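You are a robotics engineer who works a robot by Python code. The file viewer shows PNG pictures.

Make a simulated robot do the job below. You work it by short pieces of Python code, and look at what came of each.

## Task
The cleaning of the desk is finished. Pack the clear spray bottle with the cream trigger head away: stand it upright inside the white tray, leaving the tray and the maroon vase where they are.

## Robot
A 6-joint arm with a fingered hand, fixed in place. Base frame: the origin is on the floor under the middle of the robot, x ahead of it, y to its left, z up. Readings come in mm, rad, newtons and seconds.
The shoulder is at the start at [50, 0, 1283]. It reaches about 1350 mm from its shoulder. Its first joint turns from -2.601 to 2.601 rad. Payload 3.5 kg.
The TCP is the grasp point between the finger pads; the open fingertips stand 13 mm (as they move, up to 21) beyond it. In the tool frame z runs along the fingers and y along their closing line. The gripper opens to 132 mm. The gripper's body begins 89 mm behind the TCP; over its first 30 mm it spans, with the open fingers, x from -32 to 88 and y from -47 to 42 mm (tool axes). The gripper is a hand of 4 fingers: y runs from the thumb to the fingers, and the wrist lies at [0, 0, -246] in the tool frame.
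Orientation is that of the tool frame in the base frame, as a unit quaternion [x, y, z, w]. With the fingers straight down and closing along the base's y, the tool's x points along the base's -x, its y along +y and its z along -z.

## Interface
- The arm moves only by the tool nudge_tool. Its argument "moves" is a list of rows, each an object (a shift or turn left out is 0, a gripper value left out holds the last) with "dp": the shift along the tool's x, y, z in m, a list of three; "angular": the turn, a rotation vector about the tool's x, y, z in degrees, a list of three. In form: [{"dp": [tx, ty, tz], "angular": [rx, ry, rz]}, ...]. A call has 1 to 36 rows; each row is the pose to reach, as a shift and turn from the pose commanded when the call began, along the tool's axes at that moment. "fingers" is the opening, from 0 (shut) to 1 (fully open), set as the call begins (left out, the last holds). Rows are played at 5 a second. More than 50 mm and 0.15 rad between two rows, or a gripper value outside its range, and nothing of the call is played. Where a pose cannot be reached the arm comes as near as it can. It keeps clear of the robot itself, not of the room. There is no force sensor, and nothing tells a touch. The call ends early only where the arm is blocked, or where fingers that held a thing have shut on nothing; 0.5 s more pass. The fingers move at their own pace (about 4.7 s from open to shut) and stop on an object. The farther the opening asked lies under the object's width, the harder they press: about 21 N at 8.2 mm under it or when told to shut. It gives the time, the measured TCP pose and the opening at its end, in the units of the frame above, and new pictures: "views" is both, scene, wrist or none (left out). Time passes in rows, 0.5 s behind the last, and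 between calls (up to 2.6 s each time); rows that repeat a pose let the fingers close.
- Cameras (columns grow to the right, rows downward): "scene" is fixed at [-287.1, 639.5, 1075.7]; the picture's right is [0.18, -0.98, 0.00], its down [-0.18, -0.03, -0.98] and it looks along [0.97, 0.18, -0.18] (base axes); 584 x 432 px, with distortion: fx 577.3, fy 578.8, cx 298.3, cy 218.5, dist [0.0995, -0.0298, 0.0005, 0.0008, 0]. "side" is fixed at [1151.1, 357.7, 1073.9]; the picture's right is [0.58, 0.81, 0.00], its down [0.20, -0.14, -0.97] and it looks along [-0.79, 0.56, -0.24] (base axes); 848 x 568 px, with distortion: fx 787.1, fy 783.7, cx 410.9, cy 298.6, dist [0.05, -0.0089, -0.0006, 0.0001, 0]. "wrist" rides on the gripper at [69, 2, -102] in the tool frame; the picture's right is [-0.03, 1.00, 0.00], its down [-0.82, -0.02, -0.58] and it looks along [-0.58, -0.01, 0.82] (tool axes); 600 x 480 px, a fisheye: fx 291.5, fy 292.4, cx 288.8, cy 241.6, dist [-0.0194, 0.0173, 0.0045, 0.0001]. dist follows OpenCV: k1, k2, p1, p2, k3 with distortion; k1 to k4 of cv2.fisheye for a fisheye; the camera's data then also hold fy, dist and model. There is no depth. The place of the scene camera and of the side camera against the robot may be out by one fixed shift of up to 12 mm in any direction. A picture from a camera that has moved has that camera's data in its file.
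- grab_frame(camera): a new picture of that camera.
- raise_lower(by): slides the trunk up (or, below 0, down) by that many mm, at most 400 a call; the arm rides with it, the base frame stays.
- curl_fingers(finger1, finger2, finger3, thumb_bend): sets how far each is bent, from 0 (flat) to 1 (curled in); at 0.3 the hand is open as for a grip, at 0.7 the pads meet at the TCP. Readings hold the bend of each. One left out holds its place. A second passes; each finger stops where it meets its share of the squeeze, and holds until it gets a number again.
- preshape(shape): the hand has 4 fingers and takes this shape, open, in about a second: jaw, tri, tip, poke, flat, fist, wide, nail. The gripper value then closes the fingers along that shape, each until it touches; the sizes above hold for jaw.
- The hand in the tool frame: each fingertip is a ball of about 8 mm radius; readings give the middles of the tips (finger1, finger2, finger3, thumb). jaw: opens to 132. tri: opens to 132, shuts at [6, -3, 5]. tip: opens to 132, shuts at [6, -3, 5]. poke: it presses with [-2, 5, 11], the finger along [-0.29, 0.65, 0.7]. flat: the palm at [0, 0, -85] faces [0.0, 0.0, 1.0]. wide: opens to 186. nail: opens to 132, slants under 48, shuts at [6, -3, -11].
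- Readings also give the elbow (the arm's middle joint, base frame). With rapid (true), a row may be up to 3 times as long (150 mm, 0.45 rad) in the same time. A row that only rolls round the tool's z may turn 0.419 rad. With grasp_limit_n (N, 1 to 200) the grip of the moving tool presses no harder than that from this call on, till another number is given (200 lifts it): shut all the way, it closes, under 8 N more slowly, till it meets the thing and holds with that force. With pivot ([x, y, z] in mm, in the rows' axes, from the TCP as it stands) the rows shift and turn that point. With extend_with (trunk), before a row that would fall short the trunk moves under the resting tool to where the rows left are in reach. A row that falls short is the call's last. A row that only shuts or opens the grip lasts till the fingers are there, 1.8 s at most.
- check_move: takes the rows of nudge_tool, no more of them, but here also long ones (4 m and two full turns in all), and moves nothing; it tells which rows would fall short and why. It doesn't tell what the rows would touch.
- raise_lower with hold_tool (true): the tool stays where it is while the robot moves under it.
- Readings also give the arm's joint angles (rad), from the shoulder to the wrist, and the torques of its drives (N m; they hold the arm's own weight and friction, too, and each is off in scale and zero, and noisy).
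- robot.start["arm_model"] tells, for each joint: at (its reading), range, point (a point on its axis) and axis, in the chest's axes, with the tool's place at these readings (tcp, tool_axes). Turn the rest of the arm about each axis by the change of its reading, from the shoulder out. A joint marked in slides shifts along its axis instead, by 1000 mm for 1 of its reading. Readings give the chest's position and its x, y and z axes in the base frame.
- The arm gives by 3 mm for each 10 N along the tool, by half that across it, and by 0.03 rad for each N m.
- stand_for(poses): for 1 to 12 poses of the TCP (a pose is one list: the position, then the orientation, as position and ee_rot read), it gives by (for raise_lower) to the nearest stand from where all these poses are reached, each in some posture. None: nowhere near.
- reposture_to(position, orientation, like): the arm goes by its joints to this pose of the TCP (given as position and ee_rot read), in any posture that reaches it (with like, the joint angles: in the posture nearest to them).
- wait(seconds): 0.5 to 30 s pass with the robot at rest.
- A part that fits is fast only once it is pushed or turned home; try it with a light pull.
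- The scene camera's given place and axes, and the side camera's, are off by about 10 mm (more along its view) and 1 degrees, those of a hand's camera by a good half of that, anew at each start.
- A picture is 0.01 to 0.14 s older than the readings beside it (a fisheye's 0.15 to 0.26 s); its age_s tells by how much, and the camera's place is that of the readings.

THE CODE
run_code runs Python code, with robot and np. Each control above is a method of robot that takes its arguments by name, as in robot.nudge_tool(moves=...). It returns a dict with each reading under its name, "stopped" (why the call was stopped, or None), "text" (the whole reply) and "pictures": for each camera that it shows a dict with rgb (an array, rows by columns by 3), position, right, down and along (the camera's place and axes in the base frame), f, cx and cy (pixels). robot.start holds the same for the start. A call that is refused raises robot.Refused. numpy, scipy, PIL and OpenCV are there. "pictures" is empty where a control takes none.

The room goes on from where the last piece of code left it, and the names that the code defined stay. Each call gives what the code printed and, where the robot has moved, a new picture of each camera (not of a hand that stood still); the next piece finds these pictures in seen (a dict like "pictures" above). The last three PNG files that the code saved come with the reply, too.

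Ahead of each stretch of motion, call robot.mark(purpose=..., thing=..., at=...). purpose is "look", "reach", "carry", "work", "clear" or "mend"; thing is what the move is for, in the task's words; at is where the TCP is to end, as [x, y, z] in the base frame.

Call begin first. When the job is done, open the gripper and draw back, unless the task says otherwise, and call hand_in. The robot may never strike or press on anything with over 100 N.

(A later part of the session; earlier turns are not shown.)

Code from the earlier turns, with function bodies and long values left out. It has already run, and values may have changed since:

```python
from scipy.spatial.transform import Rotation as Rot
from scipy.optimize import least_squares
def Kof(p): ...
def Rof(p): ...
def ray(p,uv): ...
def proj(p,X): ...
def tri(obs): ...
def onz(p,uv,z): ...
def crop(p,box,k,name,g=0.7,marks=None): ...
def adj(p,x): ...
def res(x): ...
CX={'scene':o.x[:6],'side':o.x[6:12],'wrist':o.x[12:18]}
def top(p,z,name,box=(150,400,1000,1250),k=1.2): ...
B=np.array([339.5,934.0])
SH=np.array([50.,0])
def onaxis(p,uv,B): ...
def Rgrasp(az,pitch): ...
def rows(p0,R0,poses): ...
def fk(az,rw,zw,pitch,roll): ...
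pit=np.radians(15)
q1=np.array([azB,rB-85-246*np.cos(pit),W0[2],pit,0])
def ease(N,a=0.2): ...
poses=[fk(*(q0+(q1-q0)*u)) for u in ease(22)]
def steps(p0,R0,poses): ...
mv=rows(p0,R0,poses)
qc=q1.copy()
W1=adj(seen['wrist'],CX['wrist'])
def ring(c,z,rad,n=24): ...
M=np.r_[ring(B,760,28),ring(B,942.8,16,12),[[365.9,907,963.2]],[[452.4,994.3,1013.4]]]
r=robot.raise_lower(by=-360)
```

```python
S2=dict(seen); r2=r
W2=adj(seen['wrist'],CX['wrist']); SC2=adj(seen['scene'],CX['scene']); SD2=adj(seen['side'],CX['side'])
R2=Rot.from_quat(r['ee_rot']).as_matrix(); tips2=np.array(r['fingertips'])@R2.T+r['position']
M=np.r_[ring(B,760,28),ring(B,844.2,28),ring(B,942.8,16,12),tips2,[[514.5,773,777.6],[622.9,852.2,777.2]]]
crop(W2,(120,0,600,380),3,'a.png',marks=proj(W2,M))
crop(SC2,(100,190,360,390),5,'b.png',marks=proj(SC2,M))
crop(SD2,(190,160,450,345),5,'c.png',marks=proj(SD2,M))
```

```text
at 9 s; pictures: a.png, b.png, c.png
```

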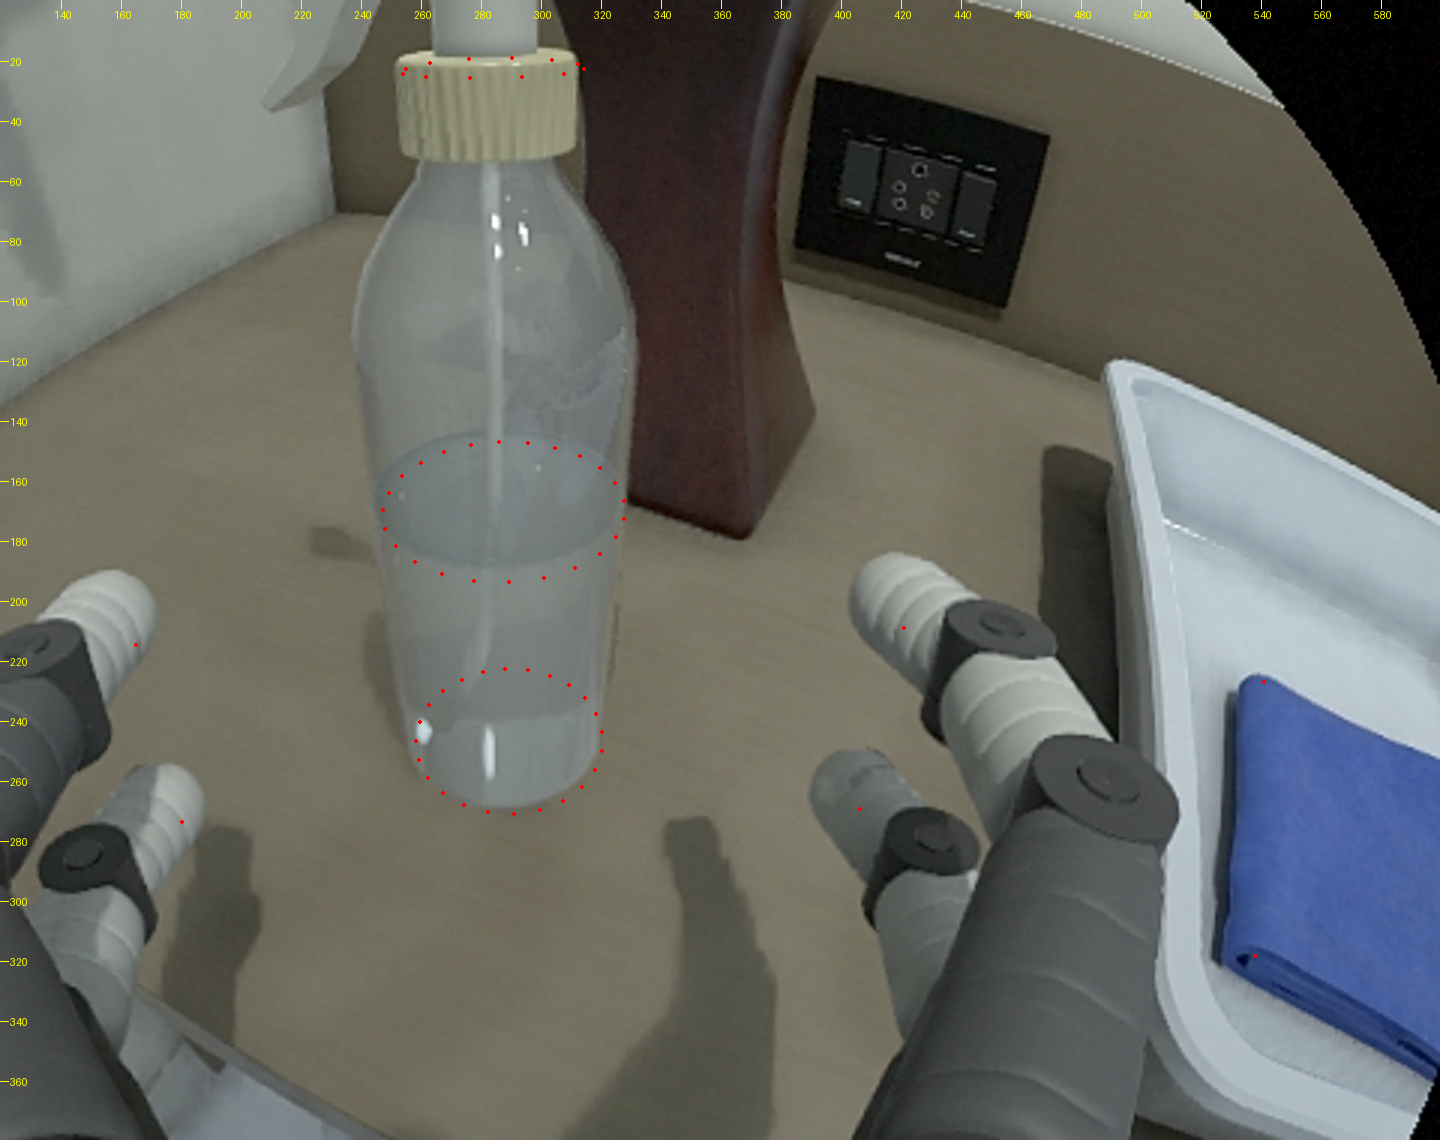

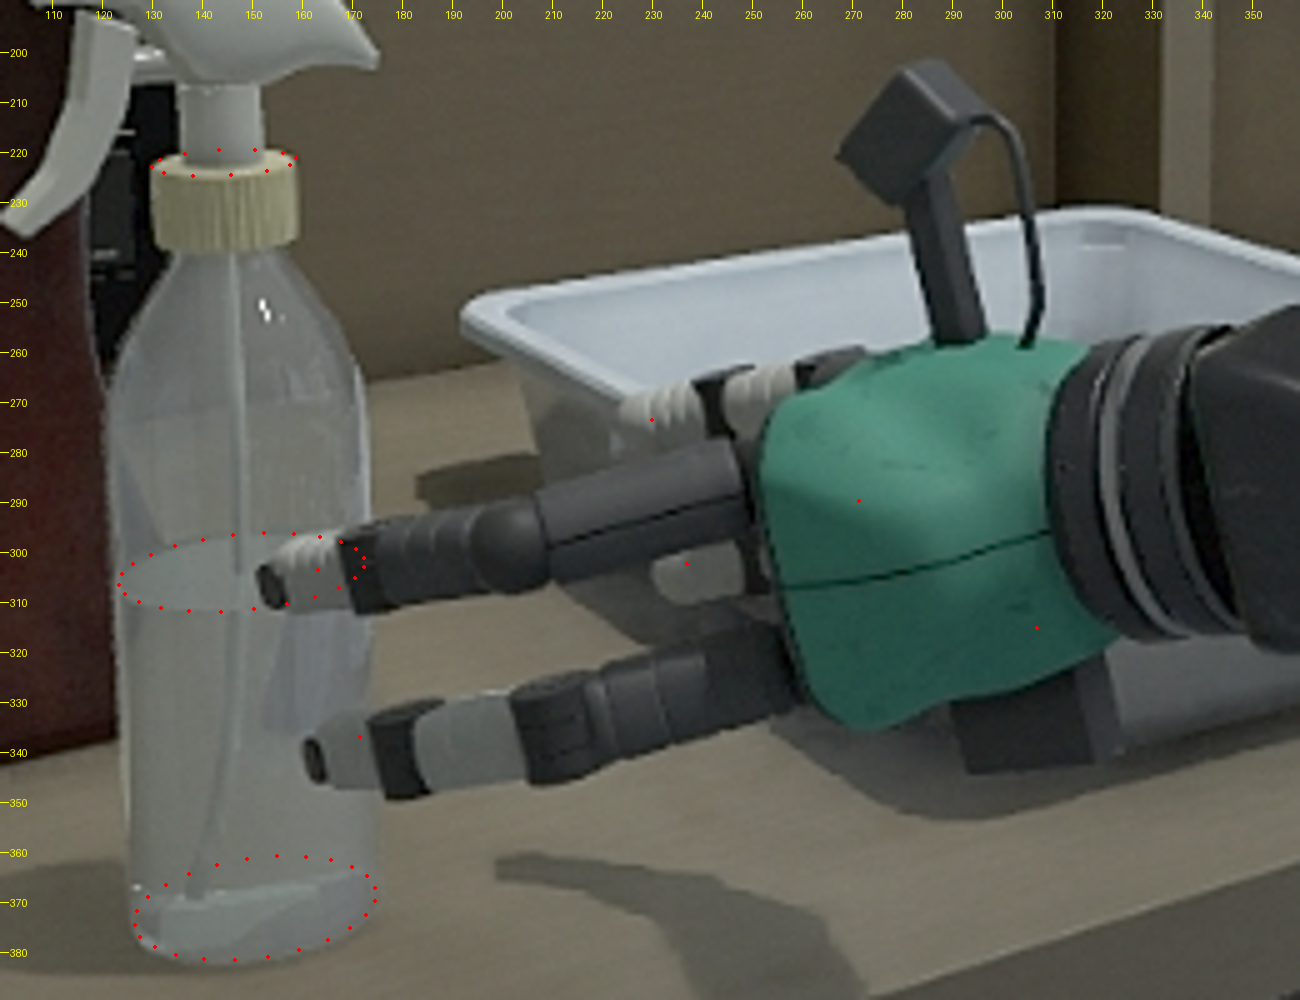

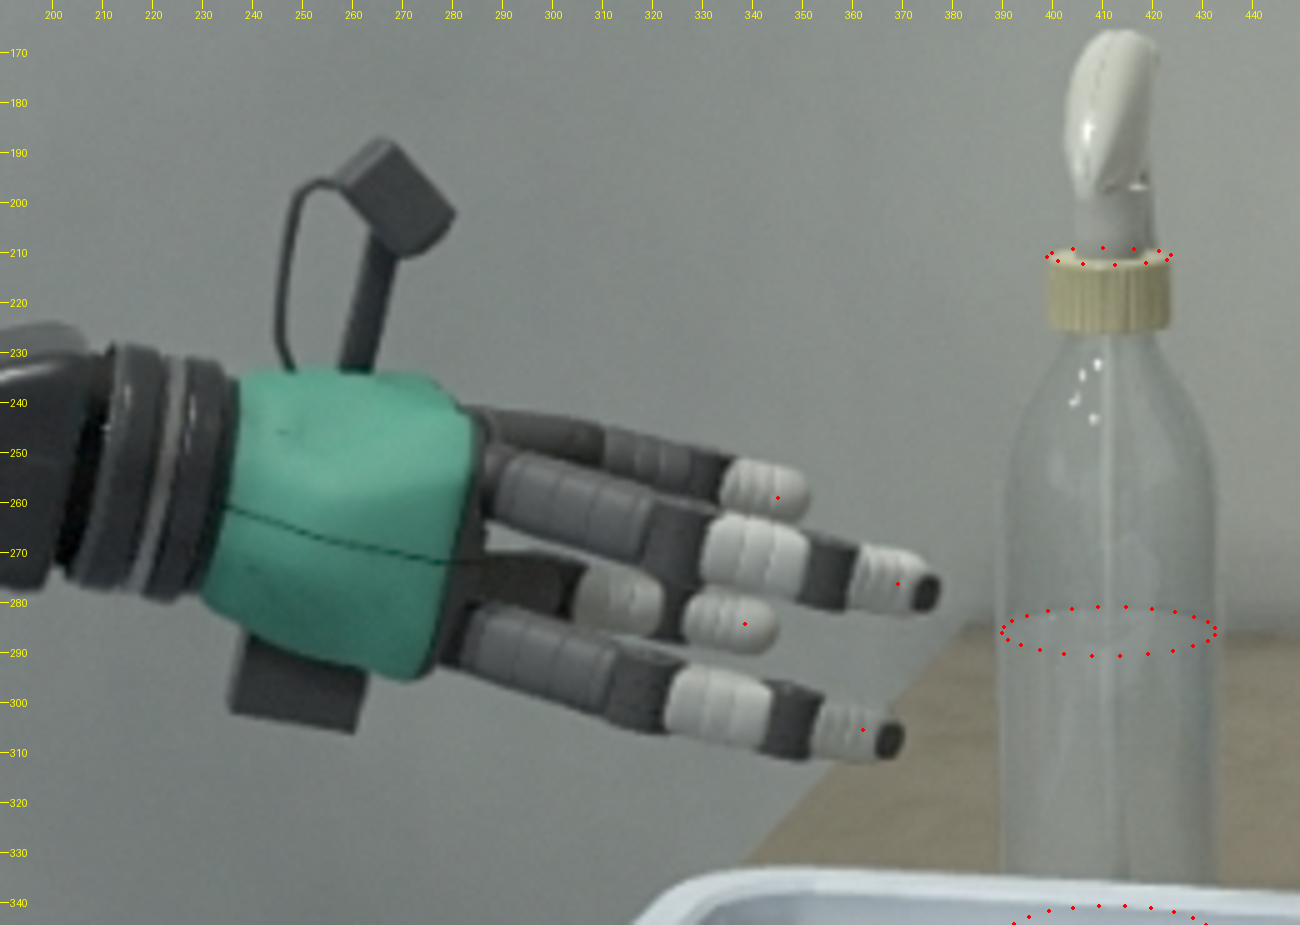

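```python
qc[2]-=360; pc,Rc=fk(*qc)
qg=qc.copy(); qg[0]+=0.0015; qg[1]+=90
poses=[fk(*(qc+(qg-qc)*u)) for u in ease(8,.35)]
mv=rows(pc,Rc,poses)
robot.mark(purpose='reach',thing='clear spray bottle',at=[float(v) for v in poses[-1][0].round()])
r=robot.nudge_tool(moves=mv)
print(r['text'],poses[-1][0])
qc=qg; pc,Rc=fk(*qc)
if r['stopped'] is None and np.linalg.norm(np.array(r['position'])-pc)<5:
    r=robot.nudge_tool(moves=[{}],fingers=0.0,grasp_limit_n=16)
    print(r['text'])
```

```text
t: 10.9
position: [341.2, 941.6, 857.6]
ee_rot: [0.638, 0.473, 0.489, -0.36]
grip_width: 103.6
shape: jaw
bend: [0.38, 0.38, 0.38, 0.39]
fingertips: [[18.5, 60.5, 4.6], [-18.0, 60.8, 4.7], [-18.0, -59.8, 5.1], [17.7, -59.2, 5.6]]
joint angles: [-1.271, 0.0, 0.131, 0.136, 0.007, -0.265, 1.56]
joint torques: [-0.25, 0.02, -0.57, -0.33, -0.01, 1.08, 0.02]
elbow: [243.5, 617.2, 921.0]
joints allow a turn about the tool's z of: [1.396, -4.538]
trunk travel left (down, up): [-588.0, 382.0]
chest position: [0.2, 0.5, 922.1]
chest axes: [[1.0, 0.0, 0.0], [0.0, 1.0, 0.0], [0.0, 0.0, 1.0]] [339.572 939.211 858.831]
t: 14.2
position: [341.2, 941.4, 857.9]
ee_rot: [0.638, 0.473, 0.49, -0.359]
grip_width: 45.3
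shape: jaw
bend: [0.59, 0.56, 0.56, 0.57]
fingertips: [[18.2, 27.4, 5.0], [-17.5, 32.2, 3.6], [-18.1, -30.8, 4.6], [19.8, -27.9, 4.2]]
joint angles: [-1.269, 0.0, 0.131, 0.136, 0.009, -0.265, 1.557]
joint torques: [-0.43, 0.0, -0.69, -0.77, 0.07, 0.1, 0.05]
elbow: [243.5, 617.2, 921.0]
joints allow a turn about the tool's z of: [1.396, -4.538]
trunk travel left (down, up): [-588.0, 382.0]
chest position: [0.1, 0.3, 922.1]
chest axes: [[1.0, 0.0, 0.0001], [0.0, 1.0, 0.0003], [-0.0001, -0.0003, 1.0]]
at 14 s; pictures: scene, wrist, side
```

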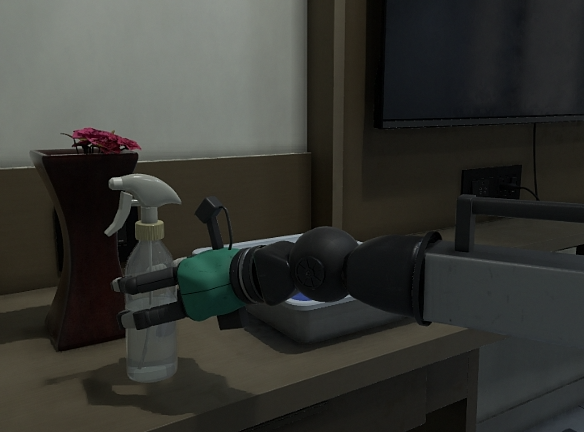

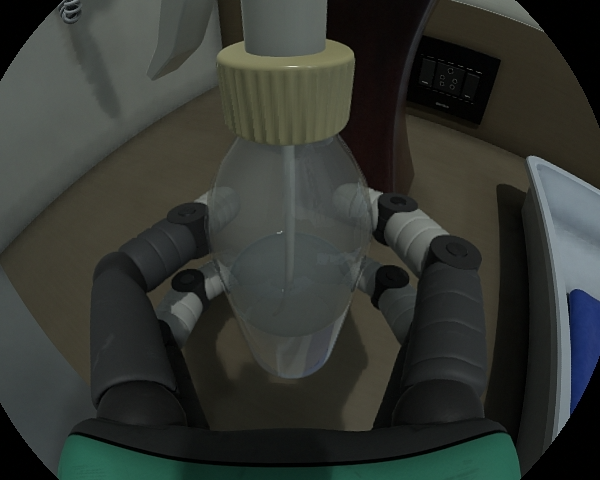

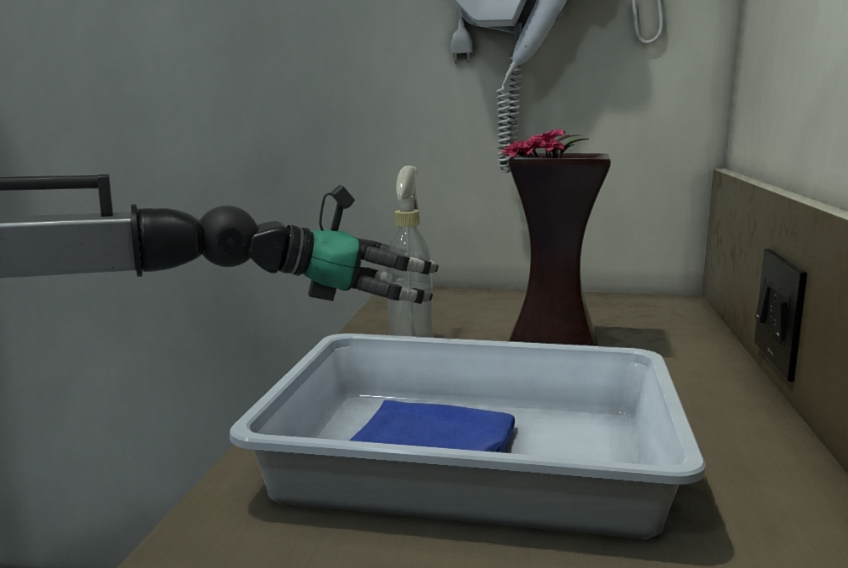

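```python
def cams(): return adj(seen['scene'],CX['scene']),adj(seen['side'],CX['side']),adj(seen['wrist'],CX['wrist'])
a,b,c=cams(); S3=dict(seen); r3=r
M=np.r_[ring(B,760,28),ring(B,844.2,28),ring(B,942.8,16,12)]
crop(c,(120,0,480,420),3,'a.png',marks=proj(c,M))
crop(a,(90,160,270,390),5,'b.png',marks=proj(a,M))
crop(b,(290,155,460,345),5,'c.png',marks=proj(b,M))
```

```text
at 14 s; pictures: a.png, b.png, c.png
```

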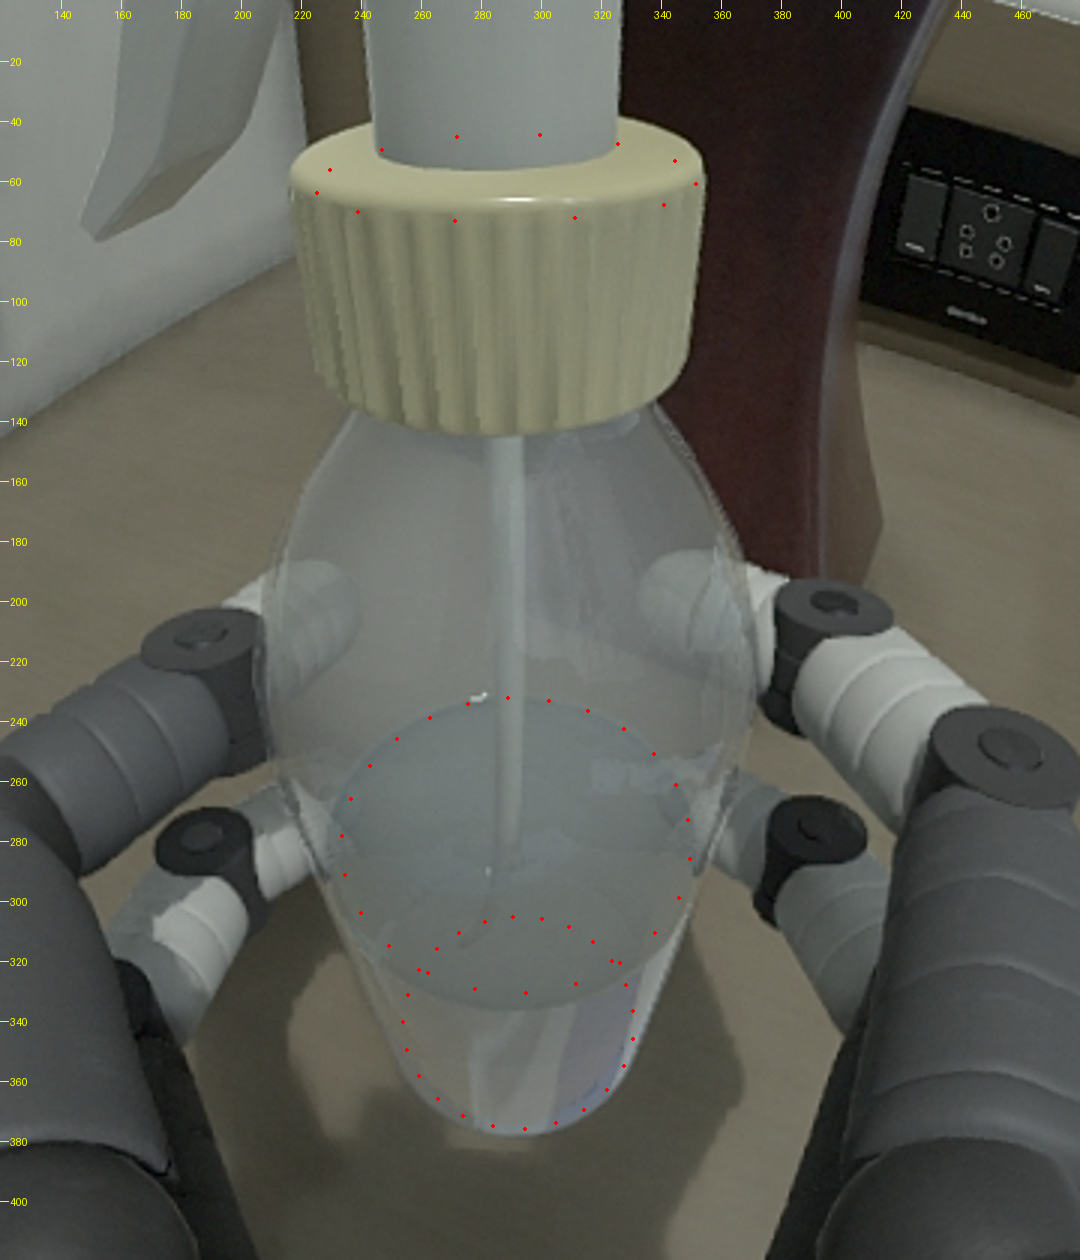

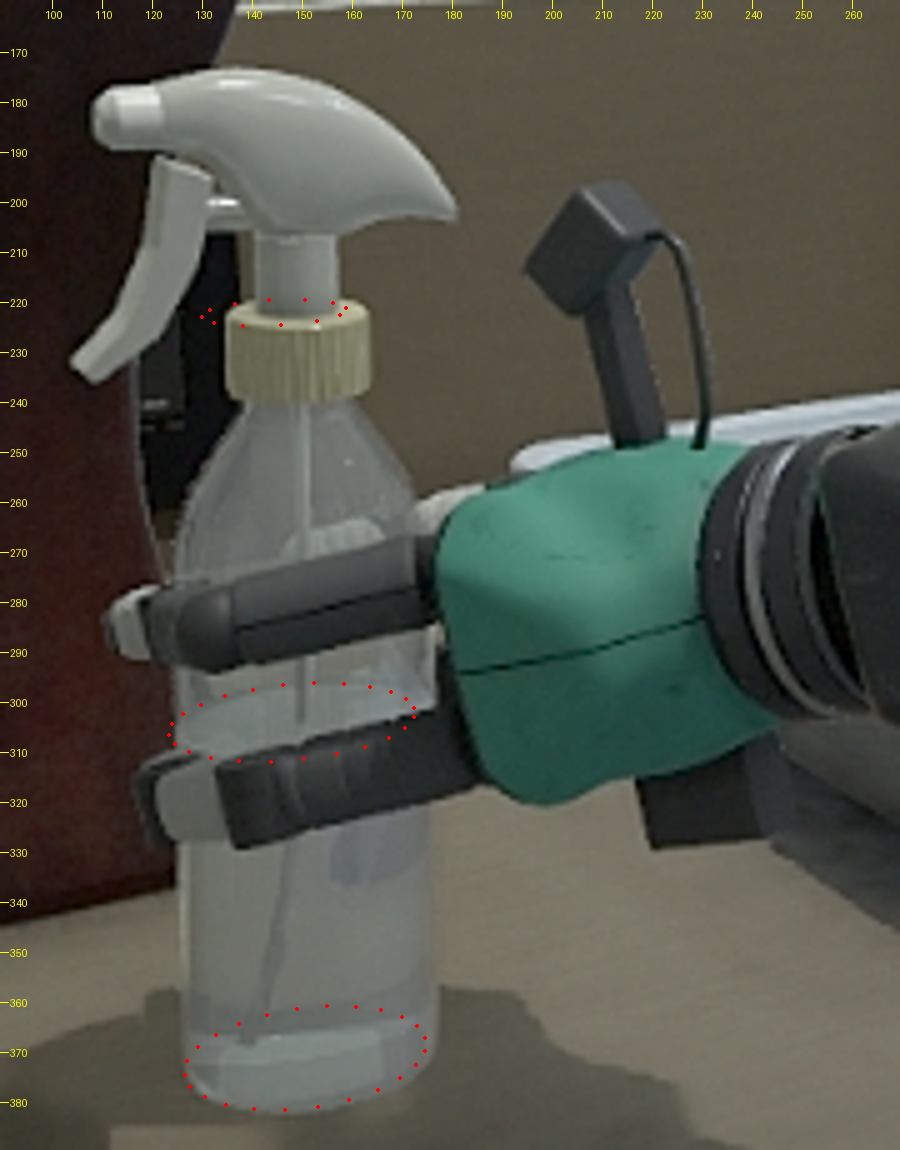

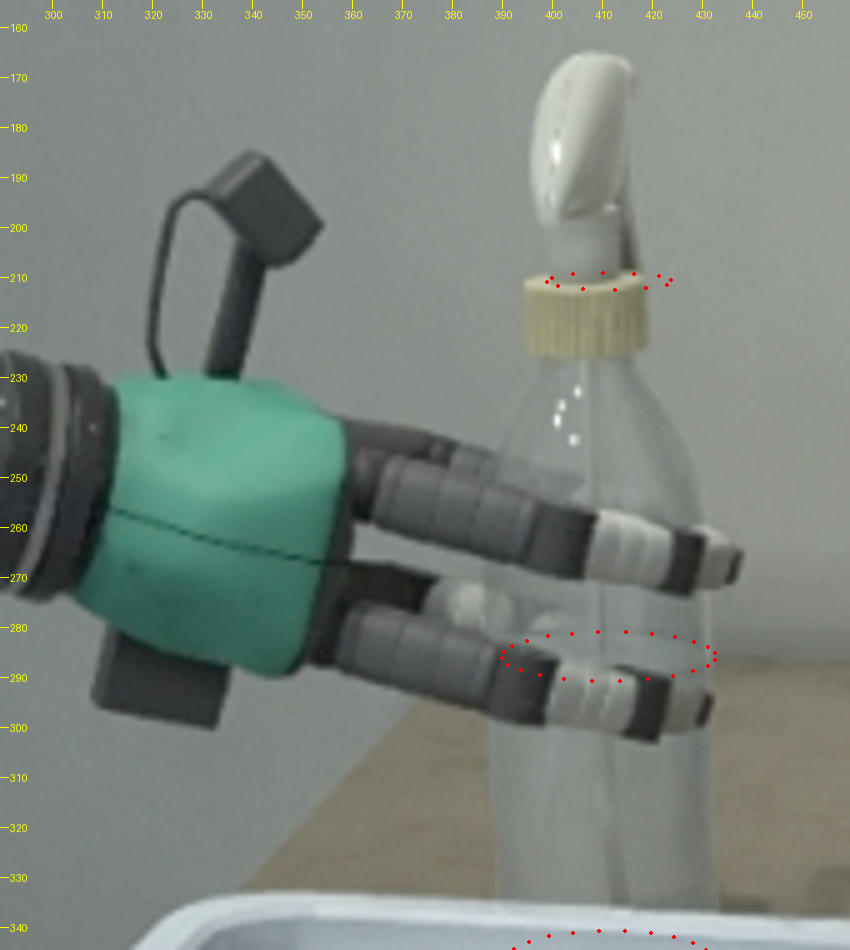

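```python
robot.mark(purpose='carry',thing='clear spray bottle',at=[341,941,958])
r=robot.raise_lower(by=100); print(r['text'])
qc[2]+=100; pc,Rc=fk(*qc)
```

```text
t: 15.9
position: [341.2, 940.9, 958.3]
ee_rot: [0.637, 0.472, 0.49, -0.361]
grip_width: 35.9
shape: jaw
bend: [0.71, 0.57, 0.57, 0.62]
fingertips: [[18.0, 9.3, 0.3], [-18.4, 31.0, 3.8], [-17.5, -29.9, 4.0], [18.5, -14.4, 1.0]]
joint angles: [-1.271, 0.0, 0.131, 0.136, 0.007, -0.262, 1.56]
joint torques: [-0.21, -0.01, -0.09, -0.14, 0.02, 1.67, 0.0]
elbow: [241.8, 615.7, 1023.3]
trunk travel left (down, up): [-688.0, 282.0]
chest position: [0.3, -0.9, 1023.7]
chest axes: [[1.0, 0.0, -0.0001], [0.0, 1.0, -0.0002], [0.0001, 0.0002, 1.0]]
at 16 s; pictures: scene, wrist, side
```

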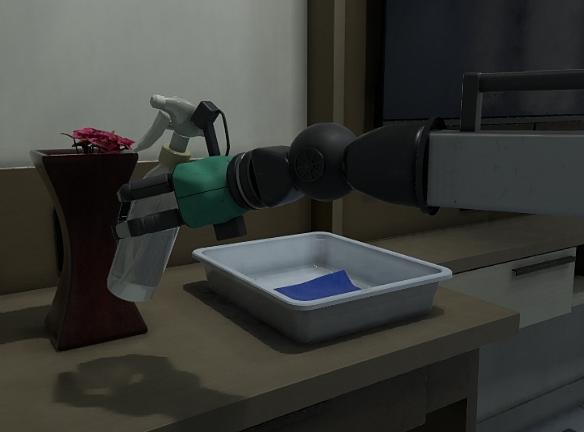

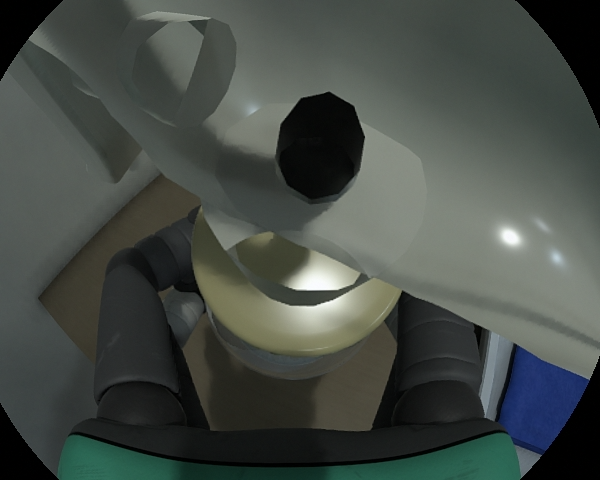

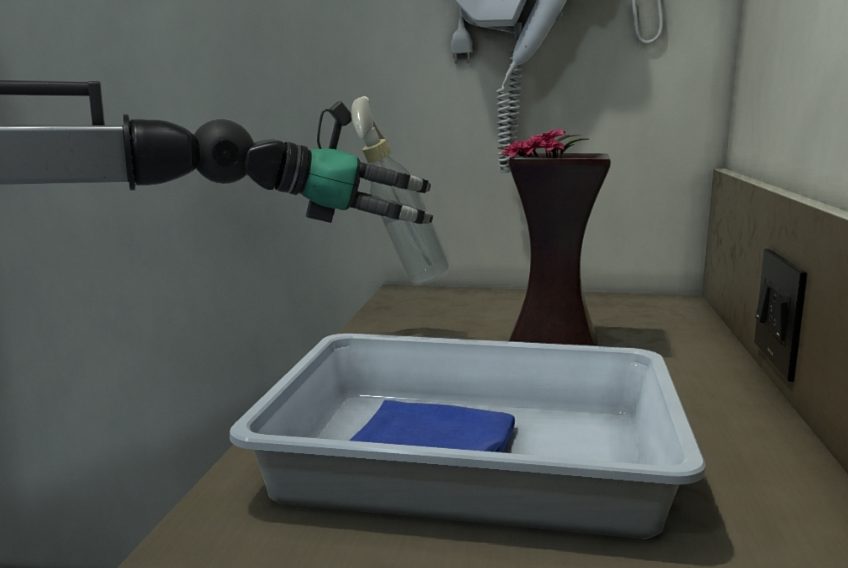

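```python
S4=dict(seen); r4=r
g1=robot.grab_frame(camera='side'); g2=robot.grab_frame(camera='scene'); g3=robot.grab_frame(camera='wrist')
print(g3['text'])
b=adj(g1['pictures']['side'],CX['side']); a=adj(g2['pictures']['scene'],CX['scene'])
crop(a,(90,80,270,320),5,'a.png')
crop(b,(290,85,470,300),5,'b.png')
crop(S4['side'],(290,85,470,300),5,'c.png')
```

```text
taken
at 16 s; pictures: a.png, b.png, c.png
```

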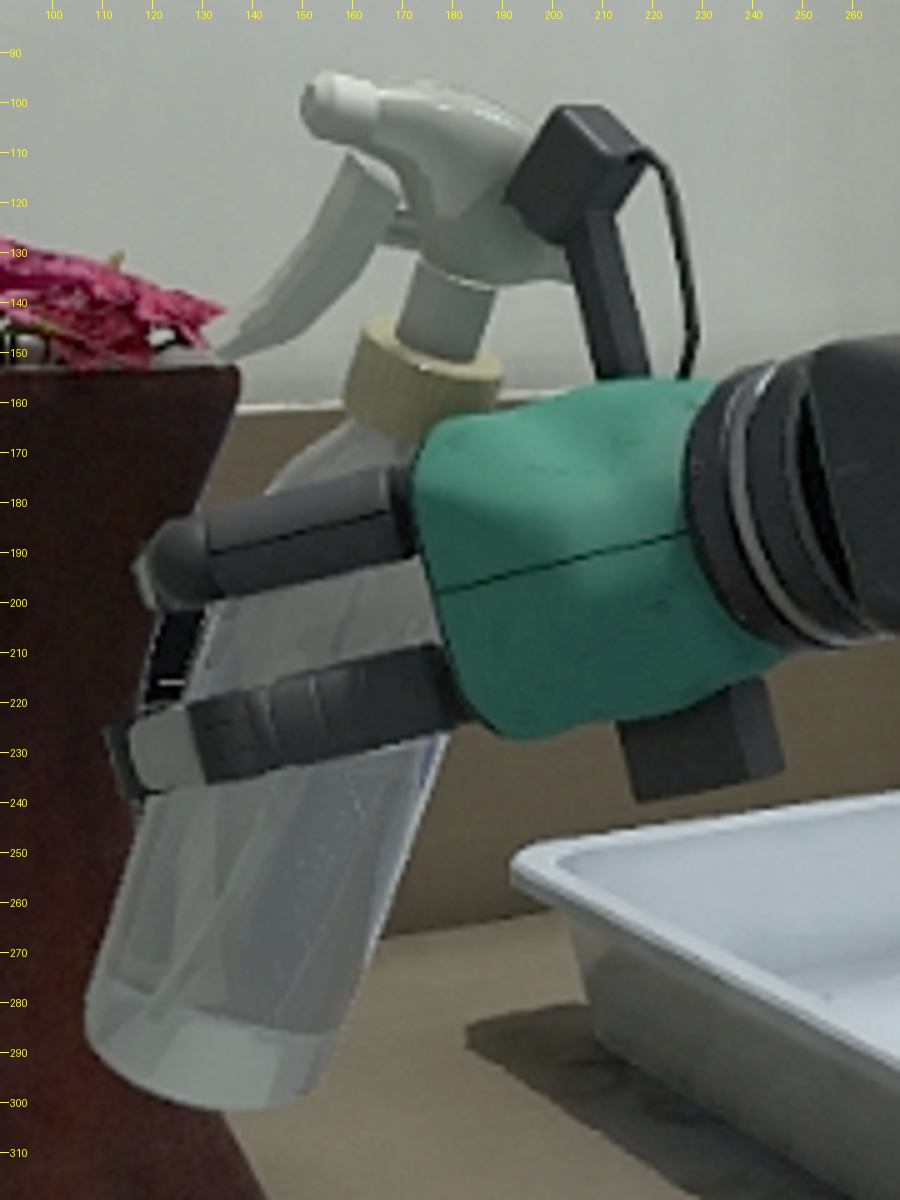

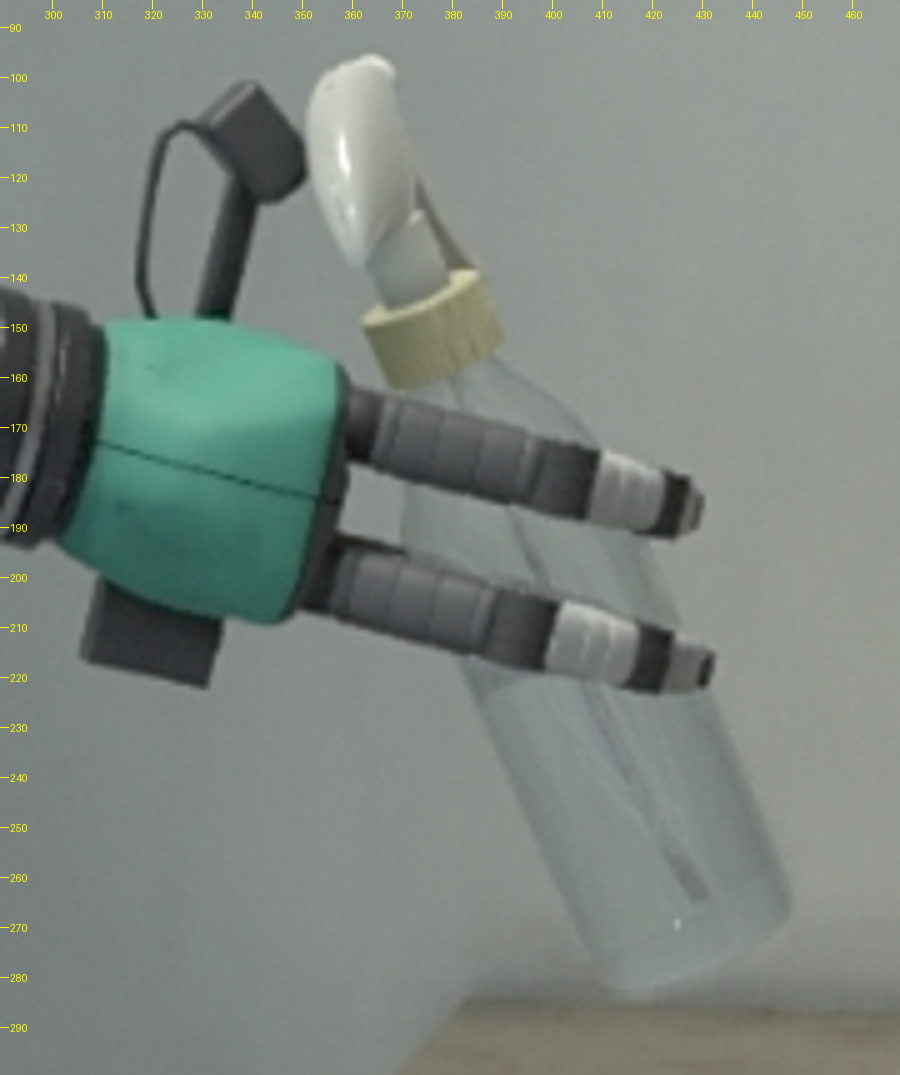

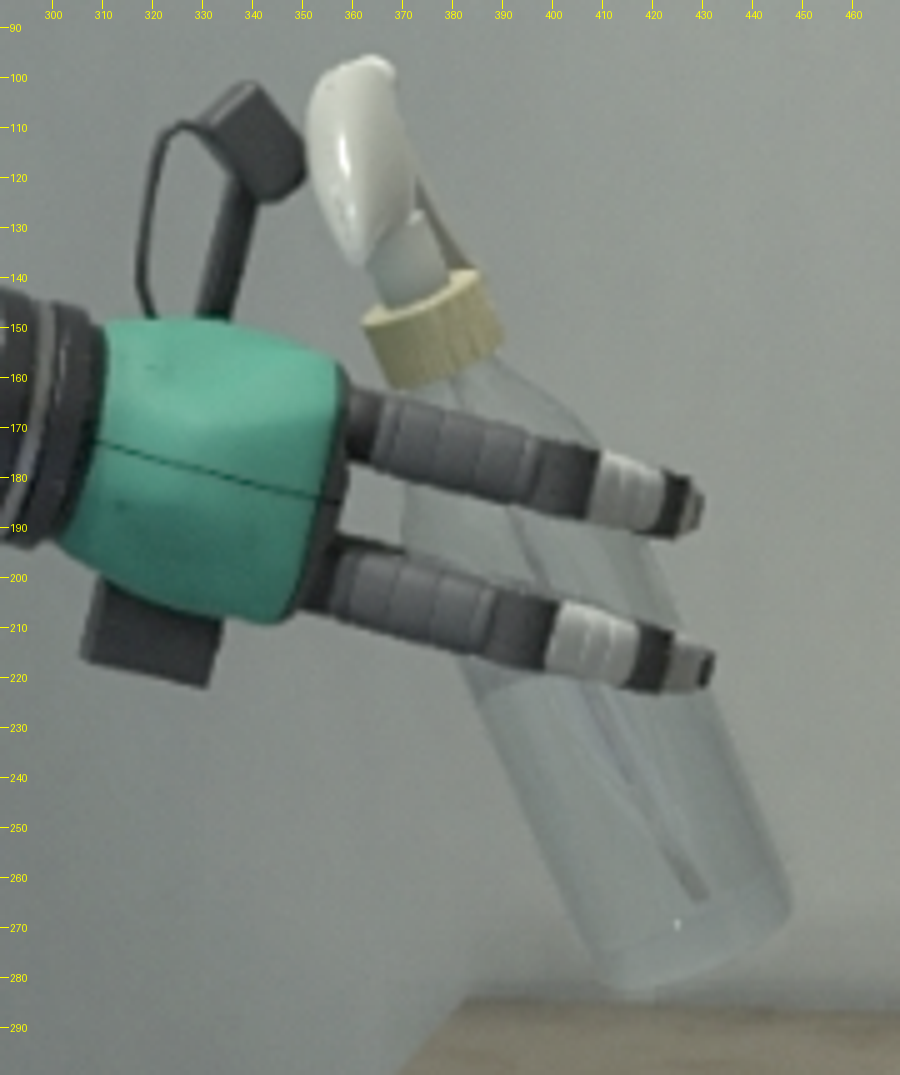

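```python
def fitbottle(collar,edges):
    C0=tri(collar)[0]
    def f(x):
        C=x[:3];u=np.r_[x[3:5],1];u/=np.linalg.norm(u);r=[]
        for p,uv in collar: r+=list(proj(p,C)[0]-uv)
        for p,uv,sg in edges:
            o,d=ray(p,uv);n=np.cross(d,u);n/=np.linalg.norm(n); r.append(np.dot(o-C,n)-sg*x[5])
        return r
    o=least_squares(f,np.r_[C0,0,0,29]);u=np.r_[o.x[3:5],1];u/=np.linalg.norm(u)
    print('res',np.round(o.fun,1),'rad',o.x[5]); return o.x[:3],u
C,u=fitbottle([(b,(373.3,143.8)),(a,(176.3,149.3))],
 [(b,(383.5,220),-1),(b,(396,248.5),-1),(b,(407,273),-1),(b,(418,190),1),(b,(433,223),1),(b,(447,260),1),
  (a,(130.5,203),-1),(a,(117,244),-1),(a,(107,279),-1),(a,(178.5,228),1),(a,(168,259),1),(a,(158,286),1)])
base=C-u*184
print(C,u,np.degrees(np.arccos(u[2])),base)
rad=np.array([np.cos(qc[0]),np.sin(qc[0]),0]);tan=np.array([-rad[1],rad[0],0])
print('radial, lateral tilt',np.degrees(np.arctan2(u@rad,u[2])),np.degrees(np.arcsin(u@tan)))
def ring3(c,u,rad,n=24):
    e=np.cross(u,[1,0,0]);e/=np.linalg.norm(e);f=np.cross(u,e);t=np.linspace(0,2*np.pi,n,endpoint=False)
    return c+rad*(np.outer(np.cos(t),e)+np.outer(np.sin(t),f))
M=np.r_[ring3(C,u,16,12),ring3(C-u*182.8,u,28)]
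crop(a,(90,80,270,320),5,'a.png',marks=proj(a,M))
crop(b,(290,85,470,300),5,'b.png',marks=proj(b,M))
Rm=Rot.from_quat(r4['ee_rot']).as_matrix(); pm=np.array(r4['position'])
u_t=Rm.T@u; base_t=Rm.T@(base-pm); print(u_t,base_t)
top(W2,762,'c.png',box=(400,550,900,1050),k=2)
```

```text
res [ 0.4 -0.2 -0.   0.1  1.3  0.9  0.9 -0.9  0.3 -1.7 -0.6 -1.4 -0.4  0.9  1.3  0.6] rad 28.675404274791568
[ 326.624  886.373 1028.037] [-0.111 -0.394  0.913] 24.12970230265247 [346.957 958.792 860.115]
radial, lateral tilt -24.122840177505196 -0.5934425797691021
[ 0.776  0.012 -0.631] [-89.995   0.001  43.527]
at 16 s; pictures: a.png, b.png, c.png
```

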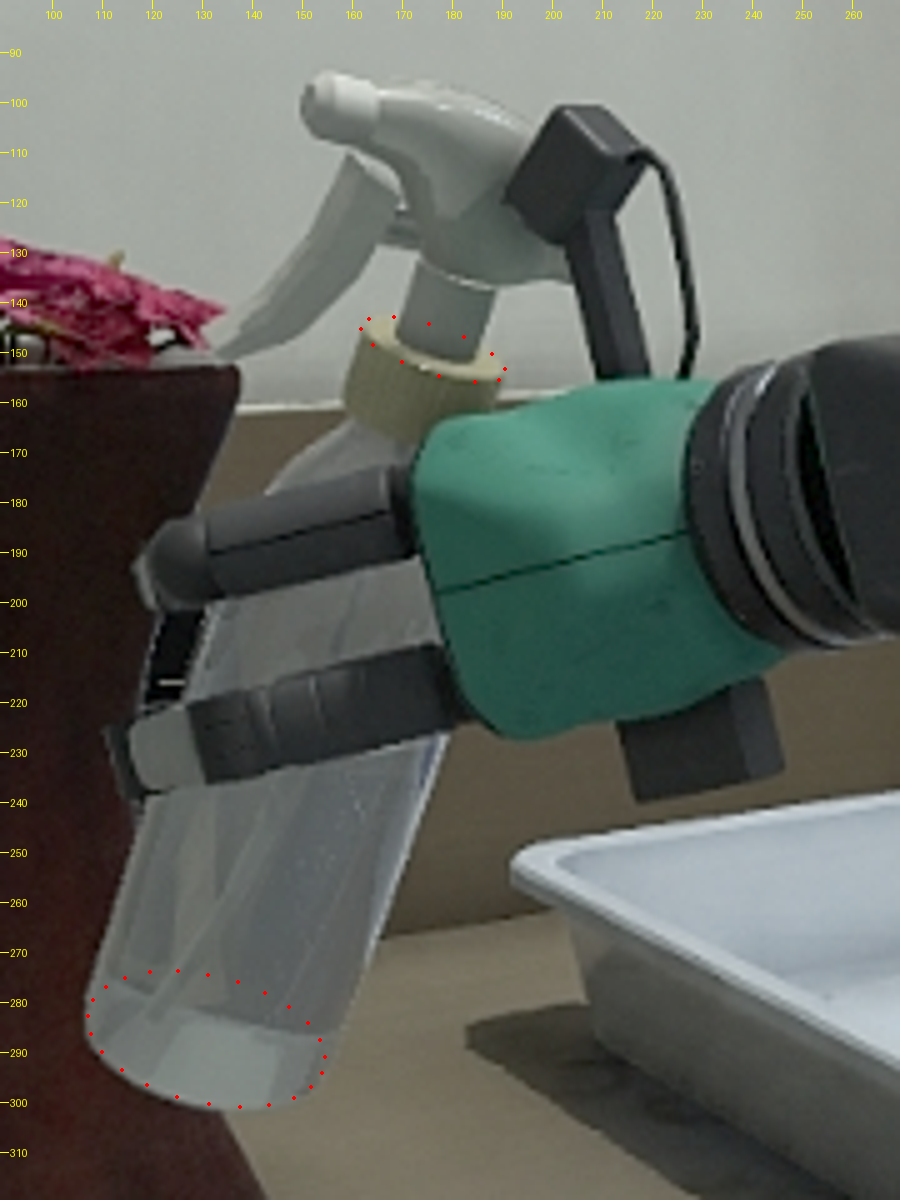

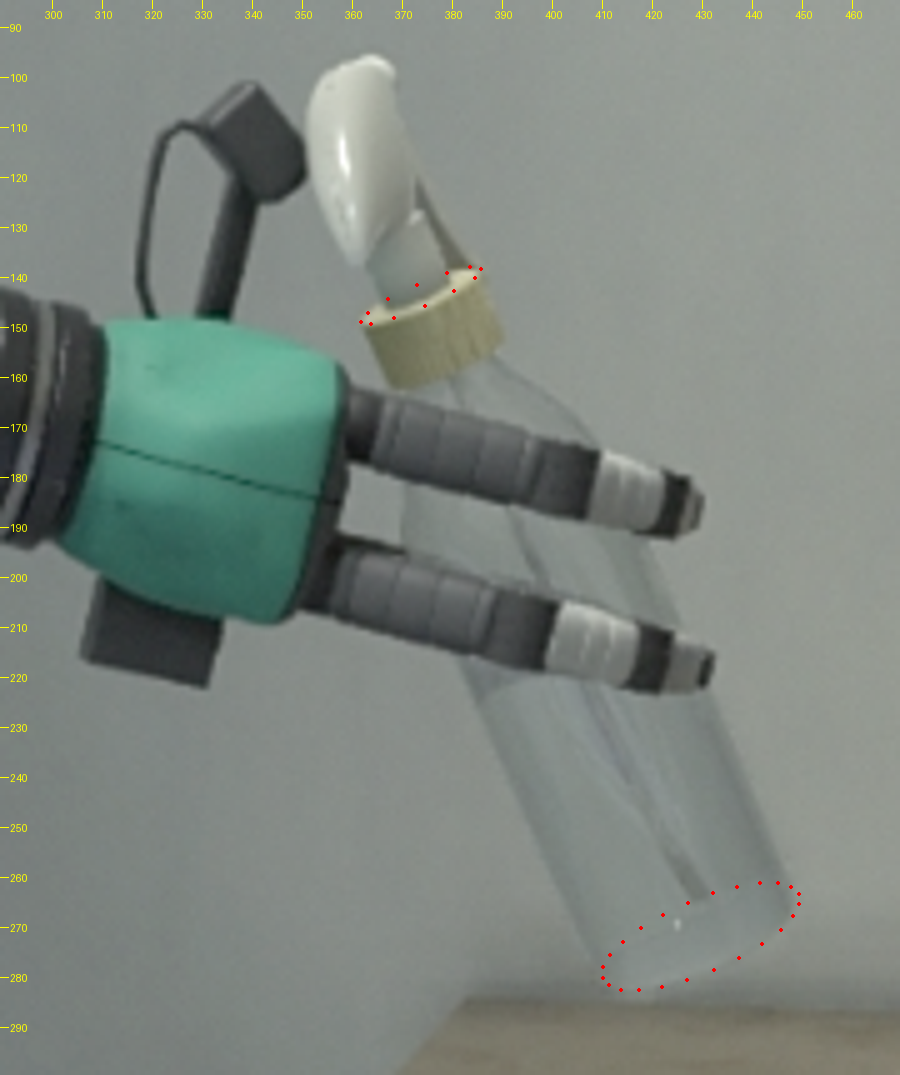

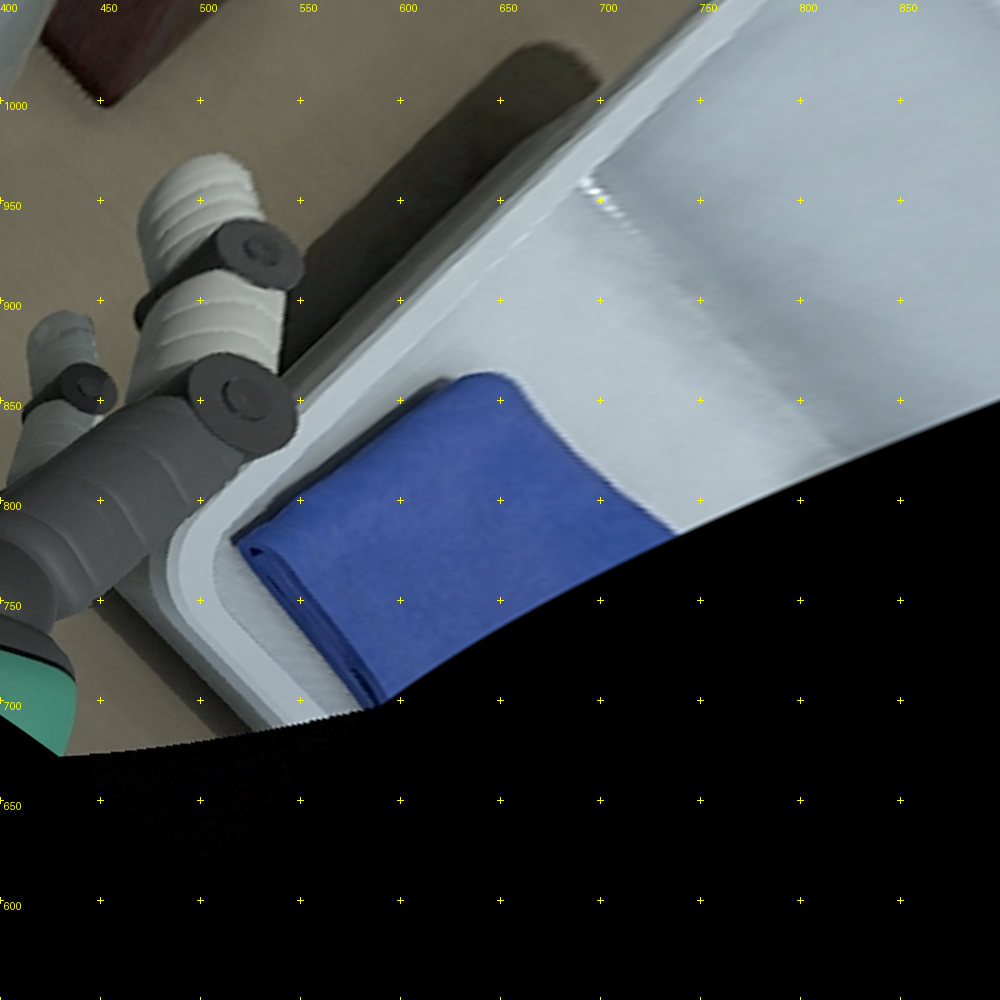

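```python
T=np.array([704.,843.]); azT=np.arctan2(*(T-SH)[::-1]); rT=np.linalg.norm(T-SH)
def qfor(az,rb,pitch,zw,roll=0):
    off=(246+base_t[2])*np.cos(pitch)+base_t[0]*np.sin(pitch)
    return np.array([az,rb-off,zw,pitch,roll])
b0=pc+Rc@base_t; rb0=np.linalg.norm(b0[:2]-SH)
N=26; e1=np.r_[ease(20,.3),np.ones(6)]; e2=np.r_[np.zeros(14),ease(12,.4)]
qs=[qfor(qc[0]+(azT+0.001-qc[0])*x,rb0+(rT-2-rb0)*x**2,pit+(np.radians(34)-pit)*y,qc[2]) for x,y in zip(e1,e2)]
poses=[fk(*q) for q in qs]
bs=np.array([p+R@base_t for p,R in poses]); print(np.c_[bs,bs[:,:2]@[.719,.695],bs[:,:2]@[-.695,.719]].round())
print(steps(pc,Rc,poses)); mv=rows(pc,Rc,poses)
t=robot.check_move(moves=mv)['text']; print(t)
if t.startswith('every row'):
    robot.mark(purpose='carry',thing='clear spray bottle',at=[float(v) for v in poses[-1][0].round()])
    r=robot.nudge_tool(moves=mv); print(r['text'],poses[-1][0])
    qc=qs[-1].copy(); pc,Rc=fk(*qc)
```

```text
[[ 347.  956.  861.  914.  446.]
 [ 353.  955.  861.  917.  441.]
 [ 364.  951.  861.  923.  431.]
 [ 378.  947.  861.  930.  418.]
 [ 396.  941.  861.  939.  401.]
 [ 419.  934.  861.  951.  381.]
 [ 444.  927.  861.  963.  358.]
 [ 469.  919.  861.  976.  335.]
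 [ 494.  911.  861.  988.  312.]
 [ 519.  903.  861. 1001.  289.]
 [ 544.  895.  861. 1013.  265.]
 [ 570.  887.  861. 1026.  241.]
 [ 596.  878.  861. 1039.  217.]
 [ 622.  870.  861. 1051.  193.]
 [ 646.  861.  859. 1063.  170.]
 [ 666.  855.  856. 1073.  152.]
 [ 682.  849.  850. 1080.  137.]
 [ 693.  845.  841. 1086.  126.]
 [ 700.  843.  831. 1089.  120.]
 [ 702.  842.  821. 1090.  118.]
 [ 702.  842.  810. 1090.  118.]
 [ 702.  842.  801. 1090.  118.]
 [ 702.  842.  794. 1090.  118.]
 [ 702.  842.  790. 1090.  118.]
 [ 702.  842.  787. 1090.  118.]
 [ 702.  842.  786. 1090.  118.]]
(np.float64(27.037789875584647), 0.04605385431353111)
every row is in reach
fingertips at the last pose, as now bent (base frame): [[725.0, 857.0, 899.0], [732.0, 830.0, 867.0], [684.0, 867.0, 867.0], [708.0, 872.0, 899.0]]
t: 16.6
position: [349.8, 939.2, 958.8]
ee_rot: [0.64, 0.469, 0.492, -0.359]
grip_width: 18.6
shape: jaw
bend: [0.74, 0.72, 0.73, 0.66]
fingertips: [[18.3, 1.7, -0.7], [-17.7, 5.6, -0.7], [-18.7, -5.8, -0.8], [18.0, -9.8, 1.2]]
joint angles: [-1.26, 0.0, 0.131, 0.136, 0.009, -0.26, 1.56]
joint torques: [-0.44, 0.0, 0.1, 0.28, 0.03, 1.58, -0.04]
elbow: [246.4, 615.9, 1020.2]
joints allow a turn about the tool's z of: [1.396, -4.538]
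trunk travel left (down, up): [-688.0, 282.0]
chest position: [0.4, -0.8, 1023.8]
chest axes: [[1.0, 0.0, -0.0002], [0.0, 1.0, -0.0002], [0.0002, 0.0002, 1.0]]
stopped in row 3: the held thing left the tool; the commanded pose is now the measured one [710.649 853.331 884.939]
at 17 s; pictures: scene, wrist, side
```

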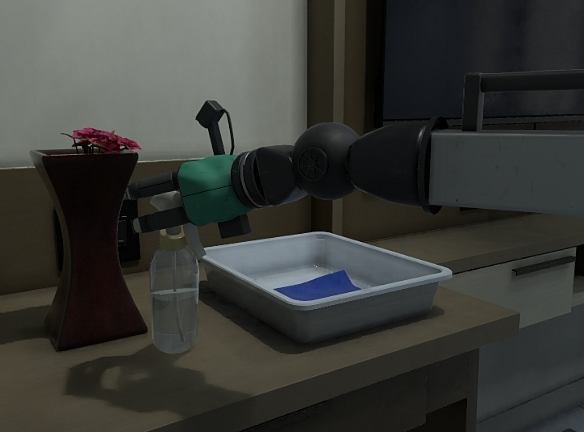

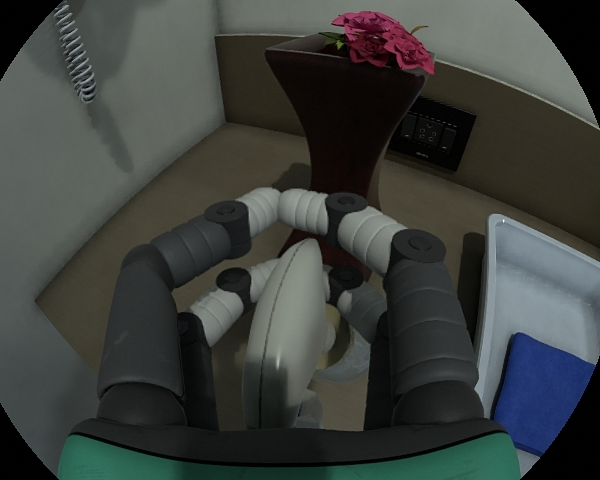

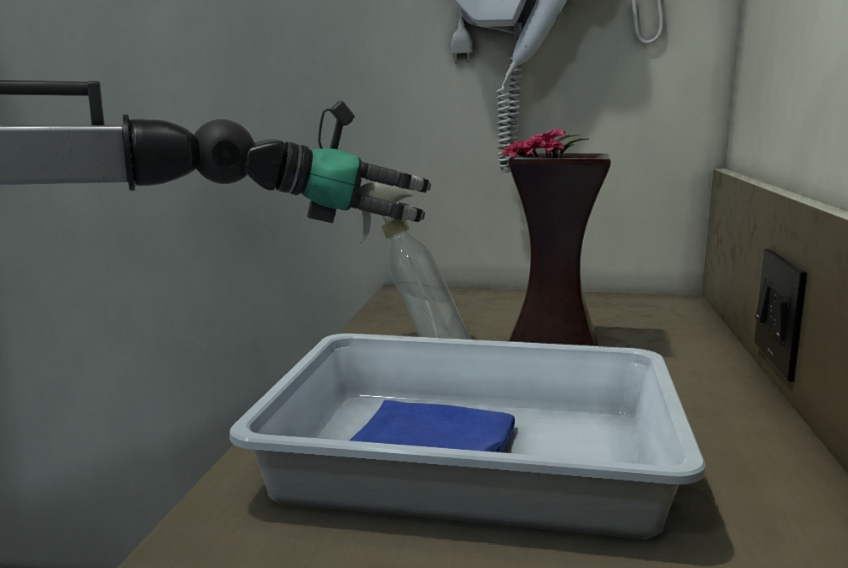

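```python
S5=dict(seen); r5=r
def fresh():
    return [adj(robot.grab_frame(camera=n)['pictures'][n],CX[n]) for n in('scene','side','wrist')]
a,b,c=fresh()
crop(a,(100,140,270,370),6,'a.png',g=.55)
crop(b,(300,130,490,350),6,'b.png',g=.6)
crop(c,(90,160,500,480),3,'c.png',g=.55)
```

```text
at 17 s; pictures: a.png, b.png, c.png
```

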